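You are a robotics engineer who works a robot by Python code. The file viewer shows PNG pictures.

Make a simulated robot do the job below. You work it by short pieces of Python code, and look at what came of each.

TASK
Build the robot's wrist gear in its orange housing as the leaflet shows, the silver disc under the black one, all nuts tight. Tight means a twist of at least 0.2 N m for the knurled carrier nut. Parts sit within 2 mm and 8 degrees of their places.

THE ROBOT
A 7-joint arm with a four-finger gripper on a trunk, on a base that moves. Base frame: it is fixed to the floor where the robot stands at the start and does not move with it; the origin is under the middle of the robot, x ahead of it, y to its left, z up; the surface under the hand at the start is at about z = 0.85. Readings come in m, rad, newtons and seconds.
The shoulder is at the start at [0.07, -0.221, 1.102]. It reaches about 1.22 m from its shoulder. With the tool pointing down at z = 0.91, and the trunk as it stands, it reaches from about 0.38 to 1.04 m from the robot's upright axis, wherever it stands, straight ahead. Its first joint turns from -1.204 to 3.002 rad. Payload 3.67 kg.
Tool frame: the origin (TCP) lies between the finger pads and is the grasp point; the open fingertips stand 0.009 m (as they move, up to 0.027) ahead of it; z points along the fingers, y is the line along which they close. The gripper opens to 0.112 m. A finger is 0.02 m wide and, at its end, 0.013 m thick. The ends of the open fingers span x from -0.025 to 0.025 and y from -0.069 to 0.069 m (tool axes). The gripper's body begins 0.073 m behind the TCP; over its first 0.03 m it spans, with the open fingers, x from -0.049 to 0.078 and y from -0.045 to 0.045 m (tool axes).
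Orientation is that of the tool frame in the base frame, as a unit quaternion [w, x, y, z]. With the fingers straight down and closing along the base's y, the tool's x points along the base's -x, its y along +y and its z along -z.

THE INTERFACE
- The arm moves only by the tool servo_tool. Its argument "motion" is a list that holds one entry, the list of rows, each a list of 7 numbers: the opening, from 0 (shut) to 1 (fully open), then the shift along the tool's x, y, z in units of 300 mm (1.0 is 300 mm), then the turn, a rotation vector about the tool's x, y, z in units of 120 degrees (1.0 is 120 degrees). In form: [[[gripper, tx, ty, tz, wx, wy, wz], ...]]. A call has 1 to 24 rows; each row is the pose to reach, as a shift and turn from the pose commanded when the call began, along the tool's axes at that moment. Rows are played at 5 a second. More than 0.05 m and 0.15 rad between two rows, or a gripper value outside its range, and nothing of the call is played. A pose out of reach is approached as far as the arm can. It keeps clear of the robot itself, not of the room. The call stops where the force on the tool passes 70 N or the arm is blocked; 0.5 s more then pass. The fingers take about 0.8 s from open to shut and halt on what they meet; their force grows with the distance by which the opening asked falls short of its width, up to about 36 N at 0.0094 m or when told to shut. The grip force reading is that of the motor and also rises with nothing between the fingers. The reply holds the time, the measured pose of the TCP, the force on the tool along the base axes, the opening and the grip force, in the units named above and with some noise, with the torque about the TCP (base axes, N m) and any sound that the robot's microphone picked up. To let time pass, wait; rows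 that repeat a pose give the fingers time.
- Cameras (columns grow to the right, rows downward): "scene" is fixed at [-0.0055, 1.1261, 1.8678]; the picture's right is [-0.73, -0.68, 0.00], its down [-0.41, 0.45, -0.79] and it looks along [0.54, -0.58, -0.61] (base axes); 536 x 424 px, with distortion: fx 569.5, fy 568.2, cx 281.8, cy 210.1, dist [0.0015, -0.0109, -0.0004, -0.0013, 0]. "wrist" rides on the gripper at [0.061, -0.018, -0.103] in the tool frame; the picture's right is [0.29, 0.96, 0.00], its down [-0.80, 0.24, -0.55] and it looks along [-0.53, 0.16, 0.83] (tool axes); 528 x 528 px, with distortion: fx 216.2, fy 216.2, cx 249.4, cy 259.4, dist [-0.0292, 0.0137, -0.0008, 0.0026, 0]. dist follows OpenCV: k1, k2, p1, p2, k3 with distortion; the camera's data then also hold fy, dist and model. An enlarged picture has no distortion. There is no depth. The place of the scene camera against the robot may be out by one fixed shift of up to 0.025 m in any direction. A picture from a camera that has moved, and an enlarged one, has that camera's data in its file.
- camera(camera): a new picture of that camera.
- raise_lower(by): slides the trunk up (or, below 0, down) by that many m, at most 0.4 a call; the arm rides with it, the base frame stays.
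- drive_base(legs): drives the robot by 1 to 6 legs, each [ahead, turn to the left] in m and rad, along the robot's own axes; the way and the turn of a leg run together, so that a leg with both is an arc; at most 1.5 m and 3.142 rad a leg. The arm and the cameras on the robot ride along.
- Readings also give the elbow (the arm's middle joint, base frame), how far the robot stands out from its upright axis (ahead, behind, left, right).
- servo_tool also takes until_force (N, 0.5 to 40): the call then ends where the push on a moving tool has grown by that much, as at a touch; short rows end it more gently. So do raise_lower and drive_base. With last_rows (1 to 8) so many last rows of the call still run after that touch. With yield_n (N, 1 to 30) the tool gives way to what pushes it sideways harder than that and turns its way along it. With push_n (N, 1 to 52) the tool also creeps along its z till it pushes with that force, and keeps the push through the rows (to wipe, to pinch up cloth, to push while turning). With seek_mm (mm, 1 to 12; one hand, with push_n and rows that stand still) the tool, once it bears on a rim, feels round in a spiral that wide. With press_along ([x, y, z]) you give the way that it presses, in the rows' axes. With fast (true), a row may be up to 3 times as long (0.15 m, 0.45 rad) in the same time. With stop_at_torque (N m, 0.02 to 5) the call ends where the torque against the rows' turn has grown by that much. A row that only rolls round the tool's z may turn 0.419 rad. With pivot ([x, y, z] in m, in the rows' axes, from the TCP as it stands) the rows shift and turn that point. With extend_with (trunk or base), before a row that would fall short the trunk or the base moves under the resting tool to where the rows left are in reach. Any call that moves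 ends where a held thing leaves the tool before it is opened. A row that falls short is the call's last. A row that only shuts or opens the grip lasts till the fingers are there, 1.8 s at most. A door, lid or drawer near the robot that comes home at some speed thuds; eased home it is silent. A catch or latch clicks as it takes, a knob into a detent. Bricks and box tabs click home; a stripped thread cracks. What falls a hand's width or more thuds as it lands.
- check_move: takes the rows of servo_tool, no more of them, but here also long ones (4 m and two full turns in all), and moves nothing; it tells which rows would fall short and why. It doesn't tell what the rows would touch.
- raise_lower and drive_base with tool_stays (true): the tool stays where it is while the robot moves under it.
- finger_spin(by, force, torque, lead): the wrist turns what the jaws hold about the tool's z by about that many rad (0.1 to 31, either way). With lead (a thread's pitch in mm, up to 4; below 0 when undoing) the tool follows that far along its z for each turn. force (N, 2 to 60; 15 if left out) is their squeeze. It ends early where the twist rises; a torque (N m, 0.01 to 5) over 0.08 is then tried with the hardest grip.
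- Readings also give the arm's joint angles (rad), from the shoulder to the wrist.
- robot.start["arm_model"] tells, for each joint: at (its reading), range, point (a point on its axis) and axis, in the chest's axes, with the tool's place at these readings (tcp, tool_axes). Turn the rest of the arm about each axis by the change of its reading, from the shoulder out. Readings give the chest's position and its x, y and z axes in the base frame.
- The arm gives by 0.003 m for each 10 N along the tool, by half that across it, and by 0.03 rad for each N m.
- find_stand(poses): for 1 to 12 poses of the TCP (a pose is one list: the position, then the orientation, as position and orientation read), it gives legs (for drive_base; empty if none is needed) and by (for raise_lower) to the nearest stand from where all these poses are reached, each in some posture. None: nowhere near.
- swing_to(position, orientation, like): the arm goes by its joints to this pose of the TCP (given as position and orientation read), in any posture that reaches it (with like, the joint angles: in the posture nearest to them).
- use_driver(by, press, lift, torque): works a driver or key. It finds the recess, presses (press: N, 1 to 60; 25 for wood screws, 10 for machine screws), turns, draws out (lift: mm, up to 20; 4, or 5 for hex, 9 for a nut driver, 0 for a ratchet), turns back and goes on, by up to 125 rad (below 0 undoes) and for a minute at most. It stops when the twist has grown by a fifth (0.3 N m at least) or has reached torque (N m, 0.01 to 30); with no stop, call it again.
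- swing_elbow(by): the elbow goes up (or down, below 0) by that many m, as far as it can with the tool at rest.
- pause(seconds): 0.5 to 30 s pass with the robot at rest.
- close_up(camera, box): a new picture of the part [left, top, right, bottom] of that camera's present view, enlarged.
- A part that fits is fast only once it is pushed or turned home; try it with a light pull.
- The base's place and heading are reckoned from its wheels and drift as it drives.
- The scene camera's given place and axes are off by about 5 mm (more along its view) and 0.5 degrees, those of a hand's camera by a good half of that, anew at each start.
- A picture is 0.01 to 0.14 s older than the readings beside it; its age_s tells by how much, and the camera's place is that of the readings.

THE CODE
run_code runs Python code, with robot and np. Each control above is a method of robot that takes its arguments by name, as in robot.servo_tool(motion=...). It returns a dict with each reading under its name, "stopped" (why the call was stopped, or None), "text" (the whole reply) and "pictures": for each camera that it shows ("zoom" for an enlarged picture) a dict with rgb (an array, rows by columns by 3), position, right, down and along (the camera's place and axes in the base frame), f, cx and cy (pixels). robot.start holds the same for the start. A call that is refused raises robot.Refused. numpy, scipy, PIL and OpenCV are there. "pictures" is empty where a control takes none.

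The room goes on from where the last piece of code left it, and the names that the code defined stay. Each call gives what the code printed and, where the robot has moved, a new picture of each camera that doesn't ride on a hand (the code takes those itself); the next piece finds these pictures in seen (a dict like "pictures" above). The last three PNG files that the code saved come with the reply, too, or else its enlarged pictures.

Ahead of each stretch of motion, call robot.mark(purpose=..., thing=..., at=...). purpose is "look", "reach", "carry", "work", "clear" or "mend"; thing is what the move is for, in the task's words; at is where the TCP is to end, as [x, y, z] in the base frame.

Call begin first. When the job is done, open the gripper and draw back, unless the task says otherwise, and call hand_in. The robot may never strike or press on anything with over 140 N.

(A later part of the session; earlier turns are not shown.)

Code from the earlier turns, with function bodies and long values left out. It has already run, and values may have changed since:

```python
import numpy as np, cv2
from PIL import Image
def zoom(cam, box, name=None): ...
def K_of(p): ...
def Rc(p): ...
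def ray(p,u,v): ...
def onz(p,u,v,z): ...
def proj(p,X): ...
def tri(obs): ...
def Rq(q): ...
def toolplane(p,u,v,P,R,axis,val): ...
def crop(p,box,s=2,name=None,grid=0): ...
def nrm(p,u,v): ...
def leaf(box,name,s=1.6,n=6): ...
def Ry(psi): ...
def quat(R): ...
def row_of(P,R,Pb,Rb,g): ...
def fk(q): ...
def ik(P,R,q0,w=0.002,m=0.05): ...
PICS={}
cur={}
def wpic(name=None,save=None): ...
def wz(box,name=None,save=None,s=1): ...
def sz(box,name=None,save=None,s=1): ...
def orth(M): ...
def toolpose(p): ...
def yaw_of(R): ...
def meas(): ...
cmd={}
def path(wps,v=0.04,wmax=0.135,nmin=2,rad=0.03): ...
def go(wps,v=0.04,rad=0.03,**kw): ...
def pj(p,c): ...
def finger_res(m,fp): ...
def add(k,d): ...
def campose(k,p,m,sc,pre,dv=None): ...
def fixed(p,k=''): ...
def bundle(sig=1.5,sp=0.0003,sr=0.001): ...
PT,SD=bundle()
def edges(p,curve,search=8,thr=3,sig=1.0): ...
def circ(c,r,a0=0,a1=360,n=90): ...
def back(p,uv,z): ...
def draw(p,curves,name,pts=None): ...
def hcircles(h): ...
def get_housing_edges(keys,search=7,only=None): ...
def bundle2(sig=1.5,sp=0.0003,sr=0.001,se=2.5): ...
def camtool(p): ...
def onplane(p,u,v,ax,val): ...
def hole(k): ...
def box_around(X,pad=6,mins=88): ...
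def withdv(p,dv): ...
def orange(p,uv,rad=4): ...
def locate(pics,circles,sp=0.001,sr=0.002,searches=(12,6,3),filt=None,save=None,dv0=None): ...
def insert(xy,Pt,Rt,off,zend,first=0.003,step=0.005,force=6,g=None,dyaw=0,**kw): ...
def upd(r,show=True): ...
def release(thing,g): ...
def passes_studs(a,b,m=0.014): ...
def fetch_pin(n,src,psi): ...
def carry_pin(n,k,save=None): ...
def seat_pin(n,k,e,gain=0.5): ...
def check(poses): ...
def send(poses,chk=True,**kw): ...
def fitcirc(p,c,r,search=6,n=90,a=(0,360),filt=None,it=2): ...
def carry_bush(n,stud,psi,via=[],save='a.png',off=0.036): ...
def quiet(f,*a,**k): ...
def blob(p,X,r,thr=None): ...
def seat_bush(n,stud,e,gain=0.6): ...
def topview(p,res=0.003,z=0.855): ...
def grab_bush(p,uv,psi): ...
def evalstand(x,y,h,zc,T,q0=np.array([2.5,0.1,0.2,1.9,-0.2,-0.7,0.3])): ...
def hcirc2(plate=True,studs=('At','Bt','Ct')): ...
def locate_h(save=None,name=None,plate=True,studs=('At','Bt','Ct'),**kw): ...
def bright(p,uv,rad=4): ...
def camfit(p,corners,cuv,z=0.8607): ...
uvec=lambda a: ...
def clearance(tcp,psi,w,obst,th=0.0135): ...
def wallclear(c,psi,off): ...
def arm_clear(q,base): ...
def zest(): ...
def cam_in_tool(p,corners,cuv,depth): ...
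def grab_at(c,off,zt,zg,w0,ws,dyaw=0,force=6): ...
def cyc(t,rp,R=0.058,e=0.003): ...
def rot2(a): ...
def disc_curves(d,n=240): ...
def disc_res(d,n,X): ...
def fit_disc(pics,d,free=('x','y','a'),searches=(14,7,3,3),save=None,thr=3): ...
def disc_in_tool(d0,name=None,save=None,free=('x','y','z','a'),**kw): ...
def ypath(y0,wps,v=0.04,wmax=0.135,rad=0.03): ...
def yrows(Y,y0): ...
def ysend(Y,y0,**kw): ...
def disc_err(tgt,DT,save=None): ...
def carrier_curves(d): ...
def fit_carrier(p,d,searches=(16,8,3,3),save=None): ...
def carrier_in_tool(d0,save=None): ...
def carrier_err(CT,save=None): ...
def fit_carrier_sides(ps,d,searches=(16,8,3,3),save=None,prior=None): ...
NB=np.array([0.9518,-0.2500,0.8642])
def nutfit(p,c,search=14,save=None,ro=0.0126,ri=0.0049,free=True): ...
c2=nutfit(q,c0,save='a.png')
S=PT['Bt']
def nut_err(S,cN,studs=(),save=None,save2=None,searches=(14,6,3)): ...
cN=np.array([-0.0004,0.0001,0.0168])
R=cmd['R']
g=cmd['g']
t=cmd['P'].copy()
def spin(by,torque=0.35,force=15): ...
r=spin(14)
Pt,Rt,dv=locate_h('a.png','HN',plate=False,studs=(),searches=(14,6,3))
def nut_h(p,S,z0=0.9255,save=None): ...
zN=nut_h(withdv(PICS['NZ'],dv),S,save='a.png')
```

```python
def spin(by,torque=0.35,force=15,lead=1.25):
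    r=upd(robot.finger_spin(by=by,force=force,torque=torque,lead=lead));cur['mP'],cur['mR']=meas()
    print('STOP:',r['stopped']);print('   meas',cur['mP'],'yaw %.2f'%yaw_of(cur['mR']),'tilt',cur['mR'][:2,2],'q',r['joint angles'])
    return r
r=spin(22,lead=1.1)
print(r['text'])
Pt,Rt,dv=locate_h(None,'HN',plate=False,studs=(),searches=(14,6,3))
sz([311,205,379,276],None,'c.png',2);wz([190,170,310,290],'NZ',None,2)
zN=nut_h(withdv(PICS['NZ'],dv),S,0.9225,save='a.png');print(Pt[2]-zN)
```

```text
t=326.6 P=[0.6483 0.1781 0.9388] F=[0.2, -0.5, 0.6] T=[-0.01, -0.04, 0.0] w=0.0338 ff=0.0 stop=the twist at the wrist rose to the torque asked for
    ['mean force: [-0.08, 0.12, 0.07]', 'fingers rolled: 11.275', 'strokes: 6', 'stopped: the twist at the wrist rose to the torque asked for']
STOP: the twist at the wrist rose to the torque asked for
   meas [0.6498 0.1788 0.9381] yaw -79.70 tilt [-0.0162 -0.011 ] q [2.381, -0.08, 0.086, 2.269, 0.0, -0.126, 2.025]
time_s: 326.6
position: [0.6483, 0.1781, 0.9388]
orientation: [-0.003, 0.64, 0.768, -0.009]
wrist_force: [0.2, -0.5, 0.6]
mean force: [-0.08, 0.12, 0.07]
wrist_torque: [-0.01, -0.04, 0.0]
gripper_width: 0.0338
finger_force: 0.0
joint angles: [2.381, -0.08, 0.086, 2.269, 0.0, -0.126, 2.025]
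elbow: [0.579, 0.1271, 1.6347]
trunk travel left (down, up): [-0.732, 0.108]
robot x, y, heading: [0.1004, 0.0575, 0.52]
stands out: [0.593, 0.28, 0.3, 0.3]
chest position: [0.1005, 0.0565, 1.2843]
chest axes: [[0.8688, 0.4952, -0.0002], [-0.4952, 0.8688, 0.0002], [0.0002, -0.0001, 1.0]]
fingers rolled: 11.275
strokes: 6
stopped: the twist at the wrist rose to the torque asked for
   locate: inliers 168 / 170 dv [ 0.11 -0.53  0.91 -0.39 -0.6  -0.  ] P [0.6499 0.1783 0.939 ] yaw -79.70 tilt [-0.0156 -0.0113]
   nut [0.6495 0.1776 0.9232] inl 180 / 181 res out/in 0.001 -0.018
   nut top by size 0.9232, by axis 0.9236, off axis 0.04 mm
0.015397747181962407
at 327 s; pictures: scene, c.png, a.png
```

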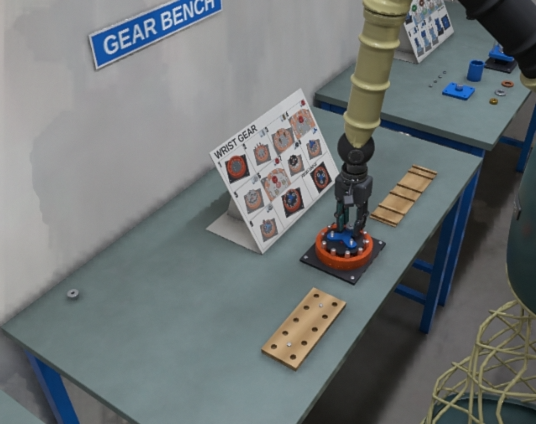

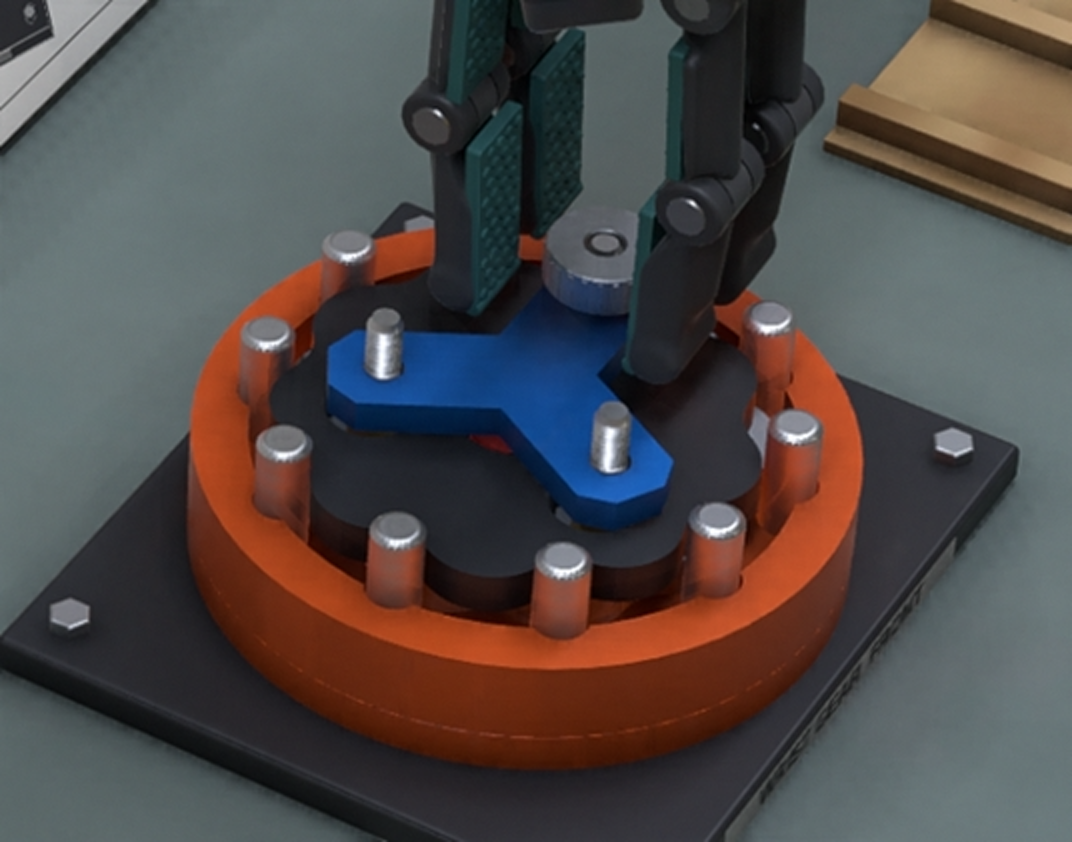

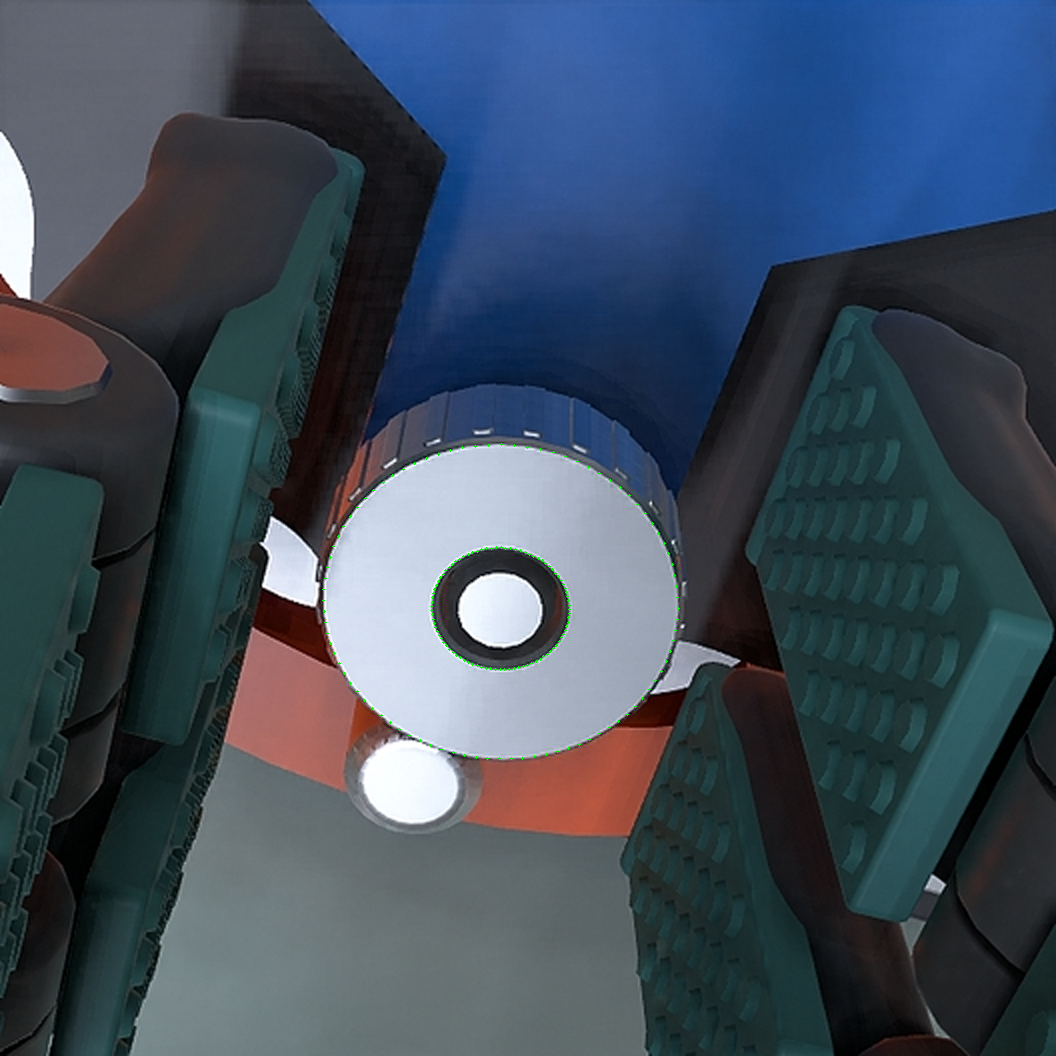

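```python
q=camtool(PICS['NA2']);c=c2.copy()
def depth_at(uv,rr):
    zs=np.arange(0.0,0.02,0.00005);X=np.array([back(q,np.array([uv],float),c[2]+z)[0] for z in zs]);d=np.linalg.norm(X[:,:2]-c[:2],axis=1)
    k=d.argmin();j=k+np.argmin(abs(d[k:]-rr));return zs[j]*1e3
im=PICS['NA2']['rgb'].astype(float).mean(2);print(np.round(im[470:630:2,500:511].mean(1)).astype(int).tolist())
for v in (528,546,612):print(v,[round(depth_at([505,v],rr),2) for rr in (0.0044,0.0045,0.0046)])
# outer side: lower edge of the knurl
zs=np.arange(0.0,0.02,0.00005);X=np.array([back(q,np.array([[505,286.]]),c[2]+z)[0] for z in zs]);d=np.linalg.norm(X[:,:2]-c[:2],axis=1);print('knurl height',zs[np.argmin(abs(d-0.0131))])
sz([282,180,312,225],None,'a.png',2)
Image.fromarray(PICS['NA2']['rgb'][430:660,390:620]).resize((920,920),Image.LANCZOS).save('b.png')
```

```text
[122, 110, 77, 72, 32, 6, 9, 12, 12, 14, 15, 17, 17, 18, 18, 19, 21, 21, 21, 21, 22, 23, 23, 24, 24, 24, 23, 23, 22, 29, 30, 30, 31, 33, 36, 39, 39, 41, 50, 56, 53, 56, 60, 60, 59, 60, 60, 60, 60, 60, 60, 60, 60, 60, 60, 60, 59, 59, 59, 60, 60, 60, 60, 60, 60, 60, 60, 60, 62, 62, 59, 74, 94, 94, 96, 89, 106, 143, 149, 144]
528 [np.float64(13.25), np.float64(13.45), np.float64(13.7)]
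546 [np.float64(10.35), np.float64(10.6), np.float64(10.8)]
612 [np.float64(0.5), np.float64(0.75), np.float64(0.95)]
knurl height 0.009300000000000001
at 327 s; pictures: a.png, b.png
```

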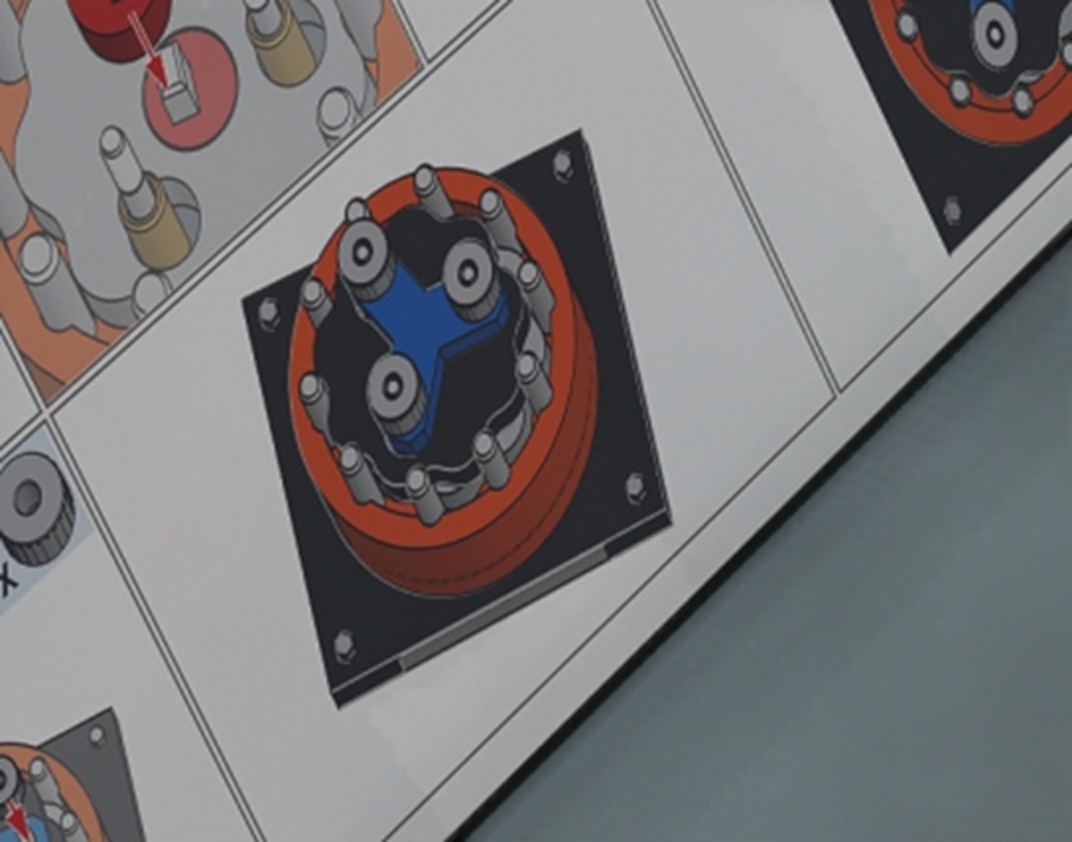

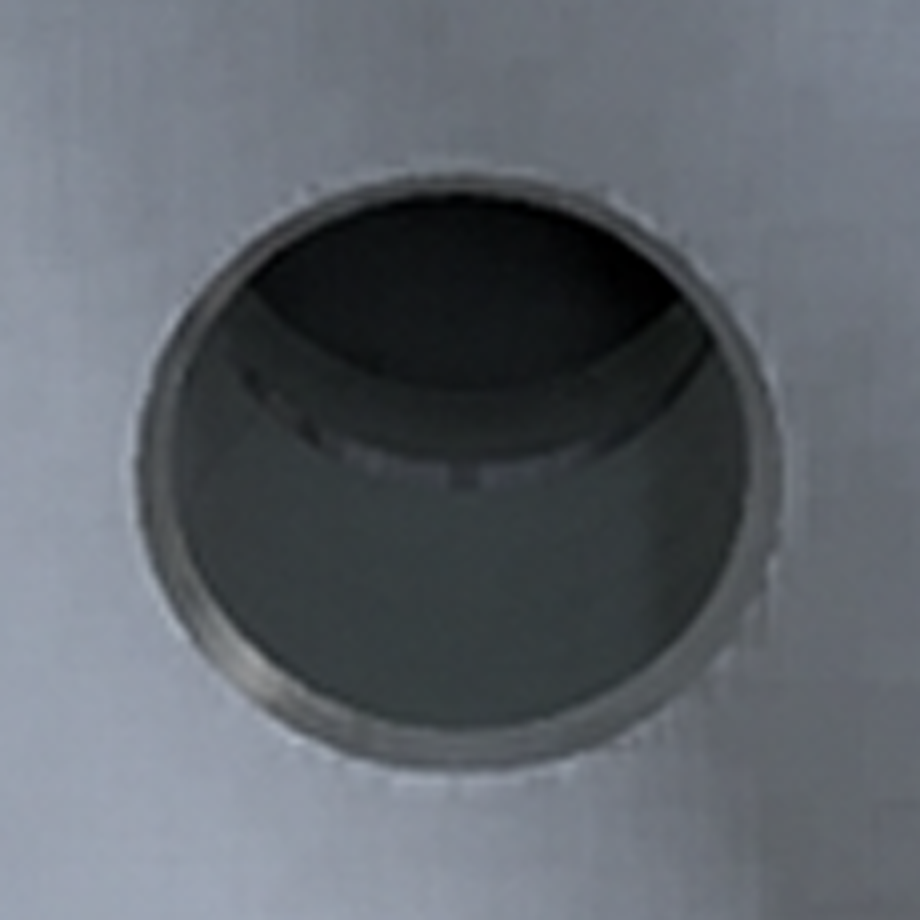

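```python
cmd['P']=(cur['P']+cur['mP'])/2;cmd['R']=cur['mR'].copy();cmd['g']=0.034
robot.mark(purpose='reach',thing='second knurled carrier nut',at=[0.952,-0.25,0.881])
r=go([(np.r_[cmd['P'][:2],0.985],cmd['R'],0.034),([0.83,-0.125,0.98],Ry(-25),0.039),(np.r_[NB[:2],0.96],Ry(0),0.042),(np.r_[NB[:2],0.905],Ry(0),0.042)],v=0.042,rad=0.04)
p=wz(box_around(circ(NB,0.02)[:,0]),'NB2',None,2)
q=camtool(p);c0=cur['mR'].T@(NB-cur['mP']);c=nutfit(q,c0,search=40,save='a.png');print(zest()-NB[2])
```

```text
t=330.6 P=[ 0.9522 -0.2478  0.9081] F=[-0.3, 0.1, -1.0] T=[-0.03, -0.02, -0.02] w=0.0429 ff=0.1 stop=
   meas [ 0.9526 -0.2487  0.9069] yaw 0.11 tilt [-0.0001 -0.0022] | cmd [ 0.9518 -0.25    0.905 ] q [2.475, 0.929, -0.232, 1.705, -0.913, -0.639, 0.471]
   nut [ 0.001  -0.0007  0.0427] inl 165 / 172 res out/in 0.004 -0.001
0.04387548920857798
at 331 s; pictures: scene, a.png
```

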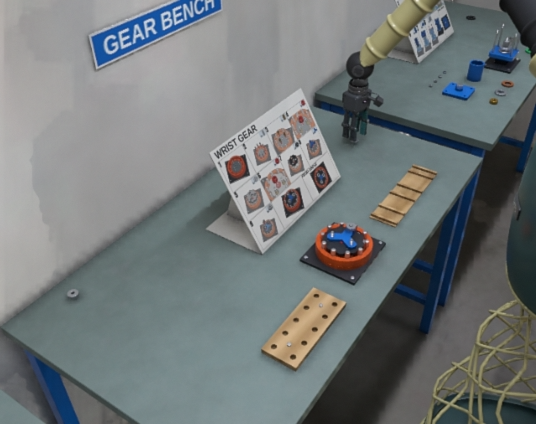

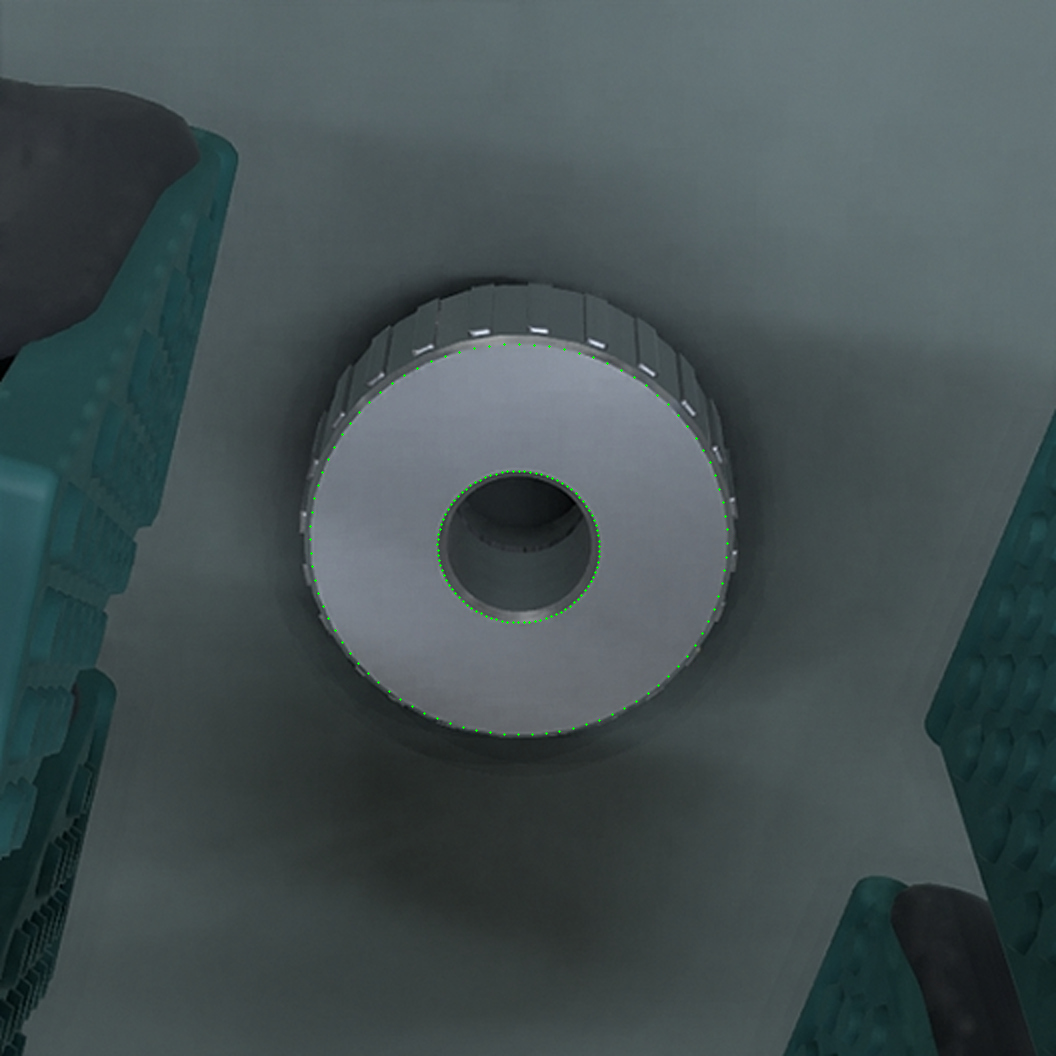

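```python
t,R=grab_at(c,(0,0),c[2],0.0174,0.036,None)
cN=nutfit(camtool(wz([190,170,310,290],None,None,2)),[0,0,0.0172],search=24,save='a.png')
```

```text
shift mm [-1.0389 -0.7747 -0.    ]
t=332.8 P=[ 0.9524 -0.251   0.8802] F=[0.6, 0.0, 0.3] T=[0.0, 0.01, -0.02] w=0.0358 ff=0.1 stop=
   meas [ 0.9522 -0.2511  0.8799] yaw 0.06 tilt [ 0.0006 -0.0019] | cmd [ 0.9508 -0.2508  0.8797] q [2.412, 0.935, -0.209, 1.688, -0.915, -0.602, 0.469]
   nut [0.0007 0.0015 0.0158] inl 152 / 169 res out/in 0.006 -0.015
at 333 s; pictures: scene, a.png
```

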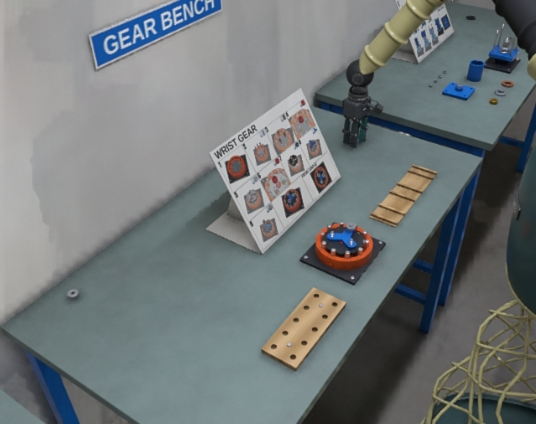

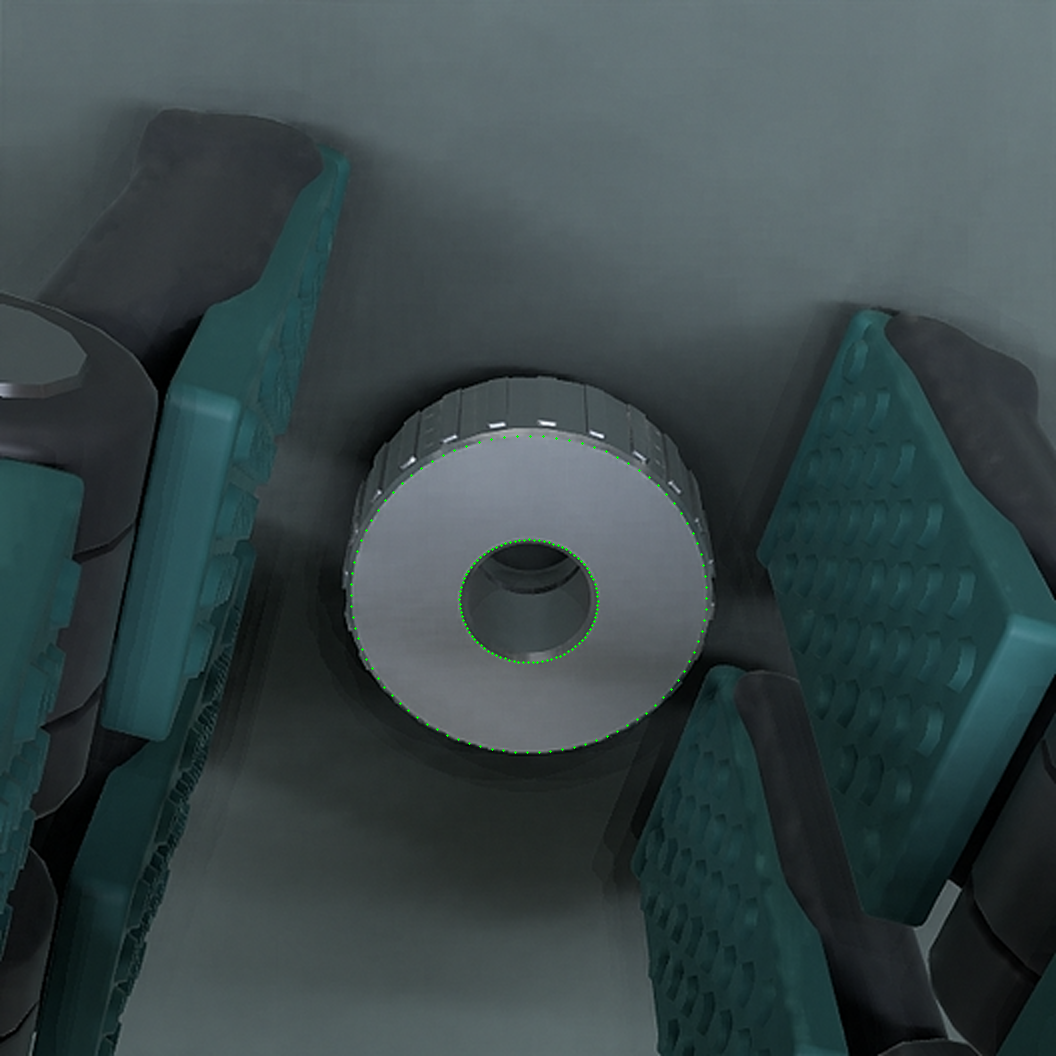

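```python
t=cmd['P']+cmd['R']@np.array([0.0005,0.0011,-0.0009]);R=cmd['R']
r=send([(t,R,g) for g in (0.033,0.029,0.025,0.021,0.0165)])
cN=nutfit(camtool(wz([190,170,310,290],None,None,2)),[0,0,0.0165],search=16,save='a.png')
```

```text
t=334.4 P=[ 0.9517 -0.2489  0.8817] F=[-0.6, 0.5, 0.3] T=[0.0, 0.01, 0.01] w=0.0233 ff=23.3 stop=
    ['mean force: [0.43, 0.21, 0.21]']
   meas [ 0.9519 -0.2491  0.8812] yaw 0.06 tilt [0.0004 0.0021] | cmd [ 0.9503 -0.2497  0.8806] q [2.416, 0.934, -0.209, 1.689, -0.911, -0.606, 0.469]
   nut [-0.0004  0.0001  0.0172] inl 113 / 144 res out/in 0.011 -0.018
at 334 s; pictures: scene, a.png
```

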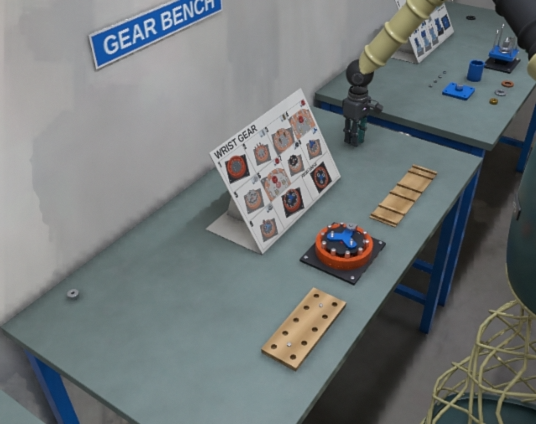

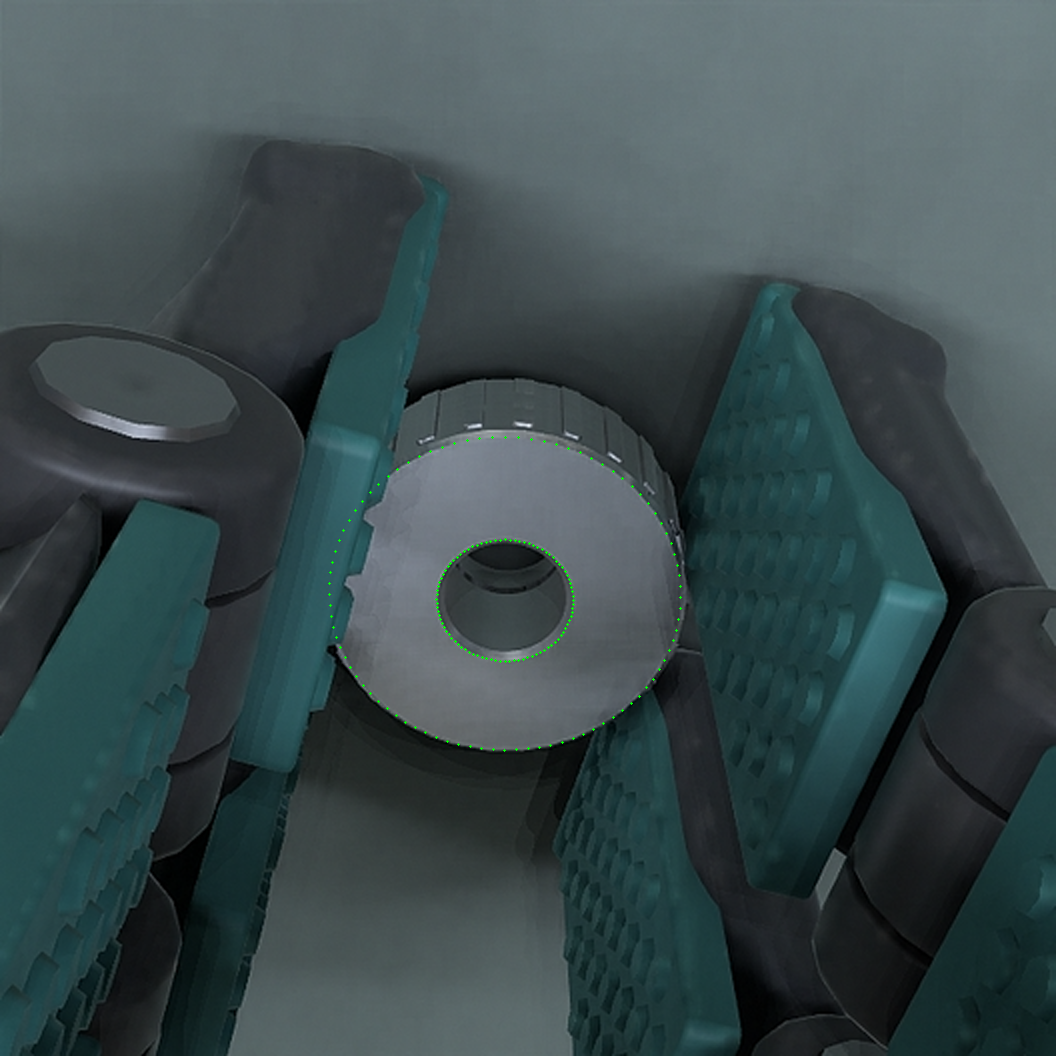

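```python
g=cmd['g'];S=PT['Ct'];cN0=cN.copy()
def nut_err(S,cN,studs=(),save=None,save2=None,searches=(14,6,3)):
    Pt,Rt,dv=locate_h(save,'HN',plate=False,studs=studs,searches=searches)
    c2=nutfit(camtool(wz([190,170,310,290],None,None,2)),cN,search=12,save=save2,free=False)
    b=Pt+Rt@(c2+[0,0,0.014]);print('   nut bottom - stud top mm',(b-S)*1e3,'true-cmd',(Pt-cmd['P'])*1e3)
    return c2,b-S,Pt,Rt,dv
robot.mark(purpose='carry',thing='second knurled carrier nut',at=[float(S[0]),float(S[1]),0.946])
tg=S[:2]-[0.0005,0.0008]
r=go([(np.r_[cmd['P'][:2],0.975],Ry(0),g),([0.83,-0.125,0.985],Ry(20),g),(np.r_[tg,0.987],Ry(65),g),(np.r_[tg,0.9585],Ry(65),g)],v=0.04,rad=0.04)
cN,e,Pt,Rt,dv=nut_err(S,cN0,save='a.png',save2='b.png')
```

```text
t=339.6 P=[0.6119 0.2201 0.9596] F=[1.0, 0.3, 0.3] T=[-0.01, 0.01, 0.01] w=0.0233 ff=22.5 stop=
   meas [0.6138 0.2201 0.959 ] yaw 64.93 tilt [ 0.0014 -0.0056] | cmd [0.6143 0.2203 0.9585] q [2.368, 0.11, 0.33, 2.29, -1.203, -0.335, 0.737]
   locate: inliers 159 / 159 dv [ 0.54  0.15  0.68  0.6  -0.66  0.04] P [0.6144 0.2202 0.9596] yaw 64.93 tilt [ 0.0021 -0.005 ]
   nut [-0.0005  0.      0.0172] inl 97 / 135 res out/in -0.026 -0.011
   nut bottom - stud top mm [-0.1974 -0.6135  4.8364] true-cmd [ 0.074  -0.0873  1.1418]
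at 340 s; pictures: scene, a.png, b.png
```

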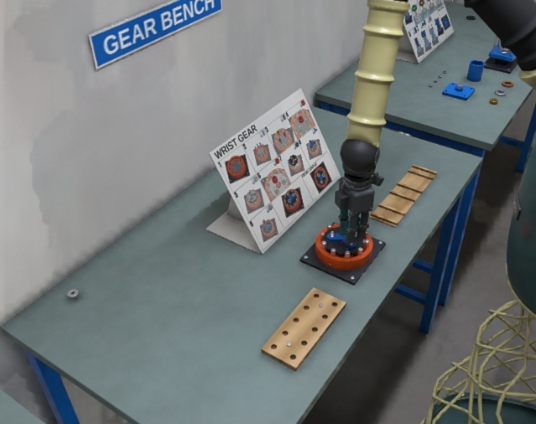

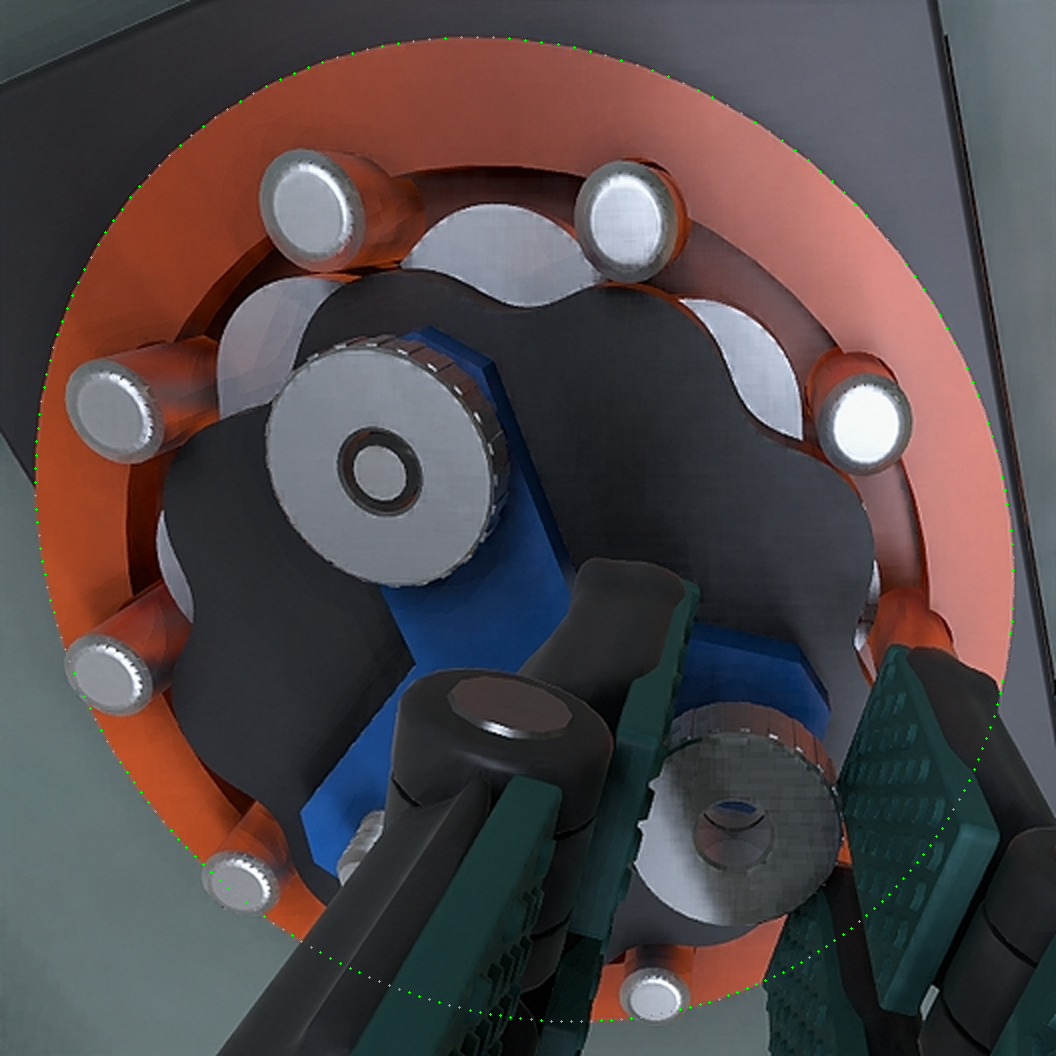

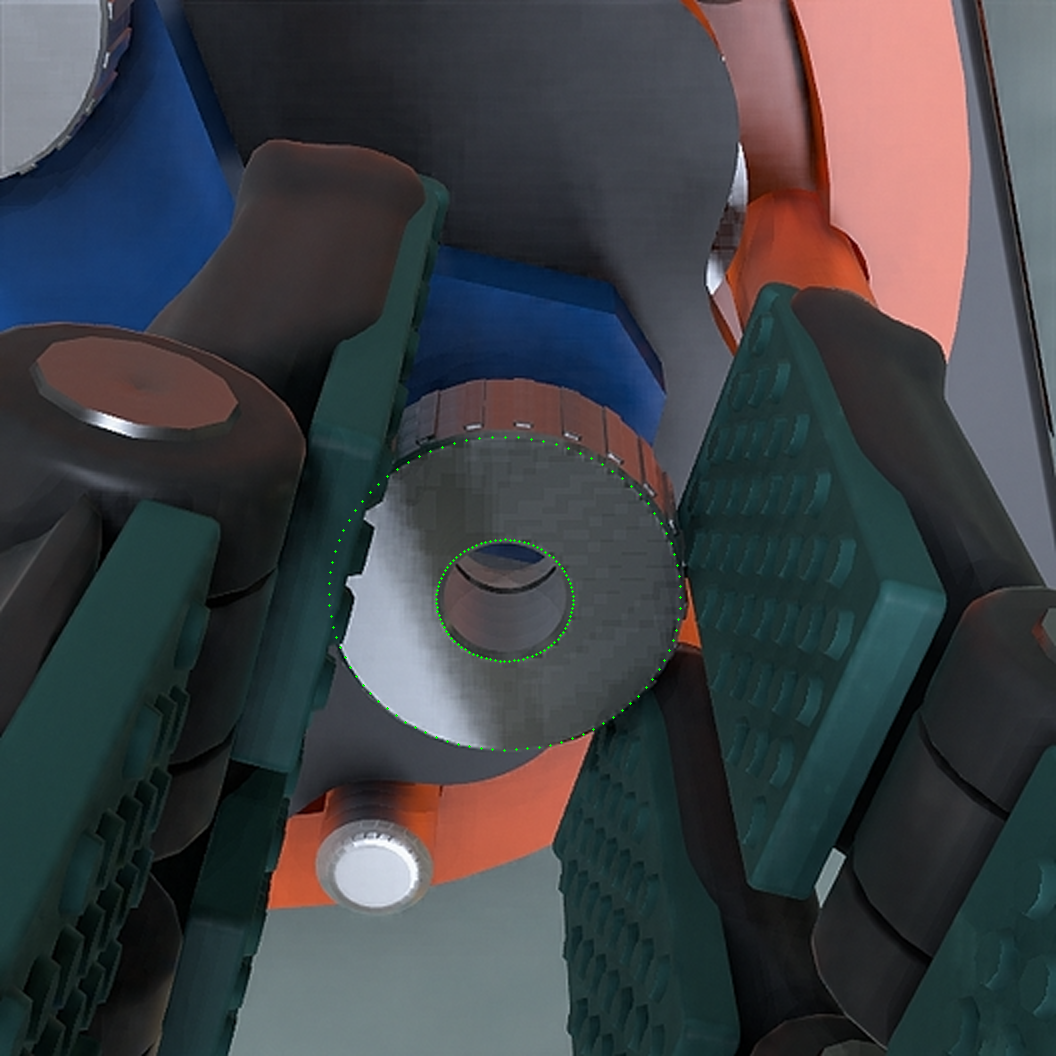

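```python
t=cmd['P'].copy();t[:2]-=e[:2];z0=t[2]-e[2]
R=cmd['R'];g=cmd['g']
r=send([(np.r_[t[:2],z0+dz],R,g) for dz in [0.003,0.0015,0.0002,-0.001,-0.0025,-0.0045,-0.0062,-0.0075,-0.0084,-0.0092,-0.010,-0.0108]],until_force=4)
cN2,e,Pt,Rt,dv=nut_err(S,cN,save2='b.png')
```

```text
t=342.2 P=[0.6136 0.2205 0.9449] F=[-0.8, 1.4, -0.5] T=[0.03, 0.04, -0.01] w=0.0233 ff=22.7 stop=stopped in row 10: the force on the tool changed by as much as was asked; the commanded po
   meas [0.6149 0.2213 0.9457] yaw 64.90 tilt [ 0.003 -0.003] | cmd [0.6145 0.2209 0.9453] q [2.347, 0.079, 0.311, 2.281, -1.222, -0.297, 0.759]
   locate: inliers 159 / 160 dv [-0.39 -0.56  0.17  0.14  0.39 -0.09] P [0.6145 0.2208 0.9459] yaw 64.90 tilt [ 0.0026 -0.0028]
   nut [-0.0003  0.      0.0172] inl 92 / 131 res out/in -0.03 -0.022
   nut bottom - stud top mm [-0.0792 -0.1353 -8.8975] true-cmd [ 0.0354 -0.1401  0.5866]
at 342 s; pictures: scene, b.png
```

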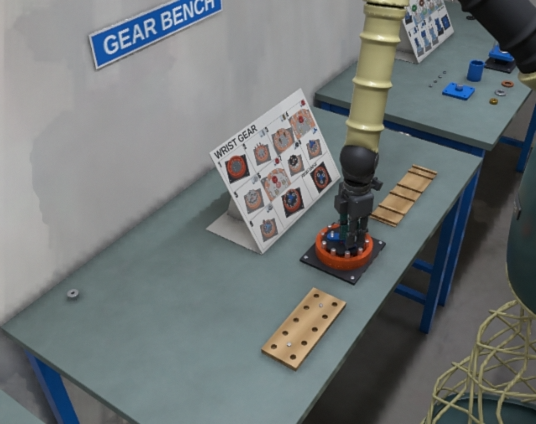

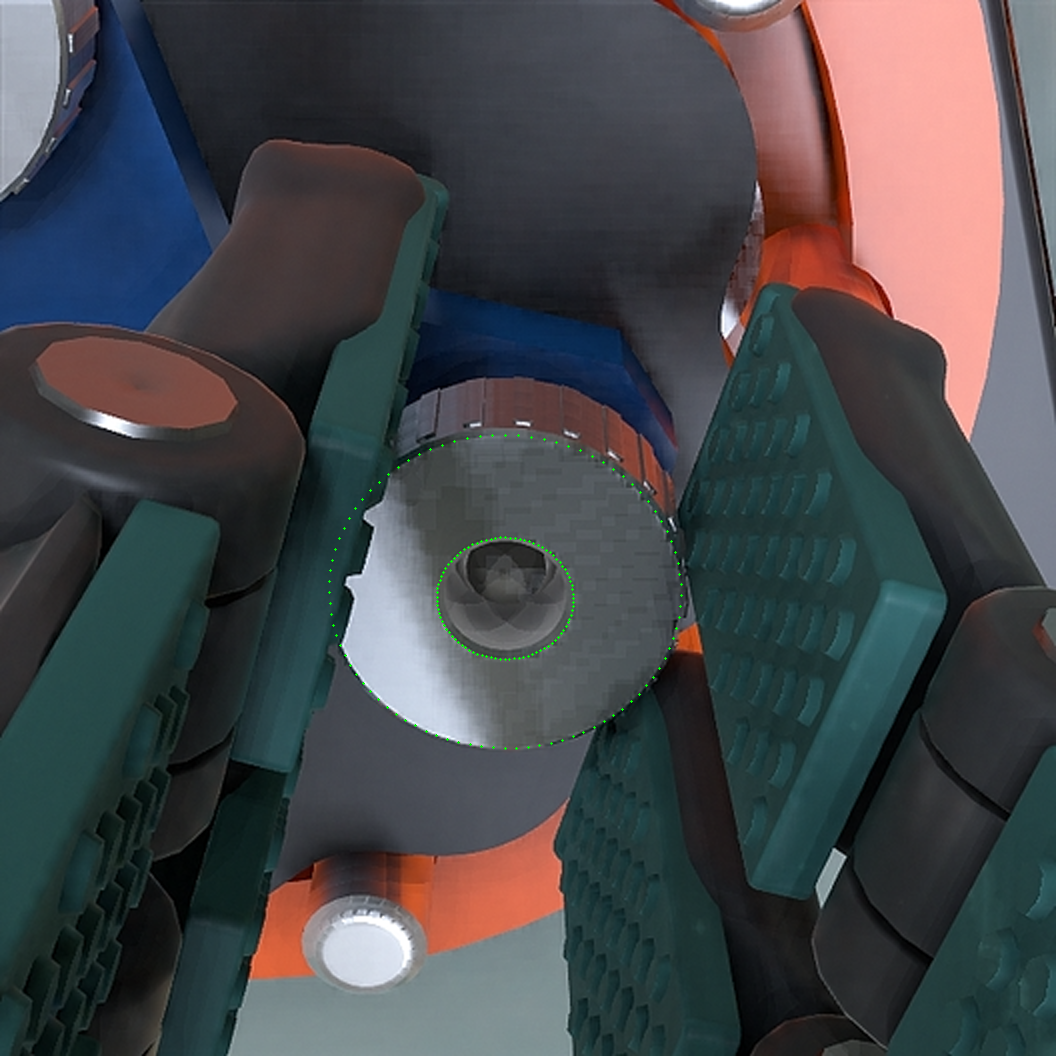

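```python
robot.mark(purpose='work',thing='second knurled carrier nut',at=[float(S[0]),float(S[1]),0.940])
r=spin(31,lead=1.2)
Pt,Rt,dv=locate_h('b.png','HN',plate=False,studs=(),searches=(14,6,3))
sz([311,205,379,276],None,'c.png',2);wz([190,170,310,290],'NZ',None,2)
zN=nut_h(withdv(PICS['NZ'],dv),S,0.9235,save='a.png');print(Pt[2]-zN)
```

```text
t=409.1 P=[0.6141 0.2199 0.9407] F=[-0.8, -0.1, -0.6] T=[0.01, 0.0, 0.0] w=0.035 ff=0.1 stop=
    ['mean force: [-0.25, 0.21, -0.35]', 'fingers rolled: 19.565', 'strokes: 7']
STOP: None
   meas [0.6148 0.2211 0.94  ] yaw -156.10 tilt [-0.0083  0.0091] q [2.416, -0.276, 0.105, 2.279, 0.96, -0.178, 2.552]
   locate: inliers 160 / 162 dv [ 0.95 -0.32  1.66 -0.44  0.04  0.01] P [0.6158 0.2208 0.9417] yaw -156.10 tilt [-0.0084  0.0086]
   nut [0.6147 0.221  0.9244] inl 92 / 144 res out/in -0.0 -0.002
   nut top by size 0.9245, by axis 0.9247, off axis 0.01 mm
0.01695324790606112
at 409 s; pictures: scene, b.png, c.png, a.png
```

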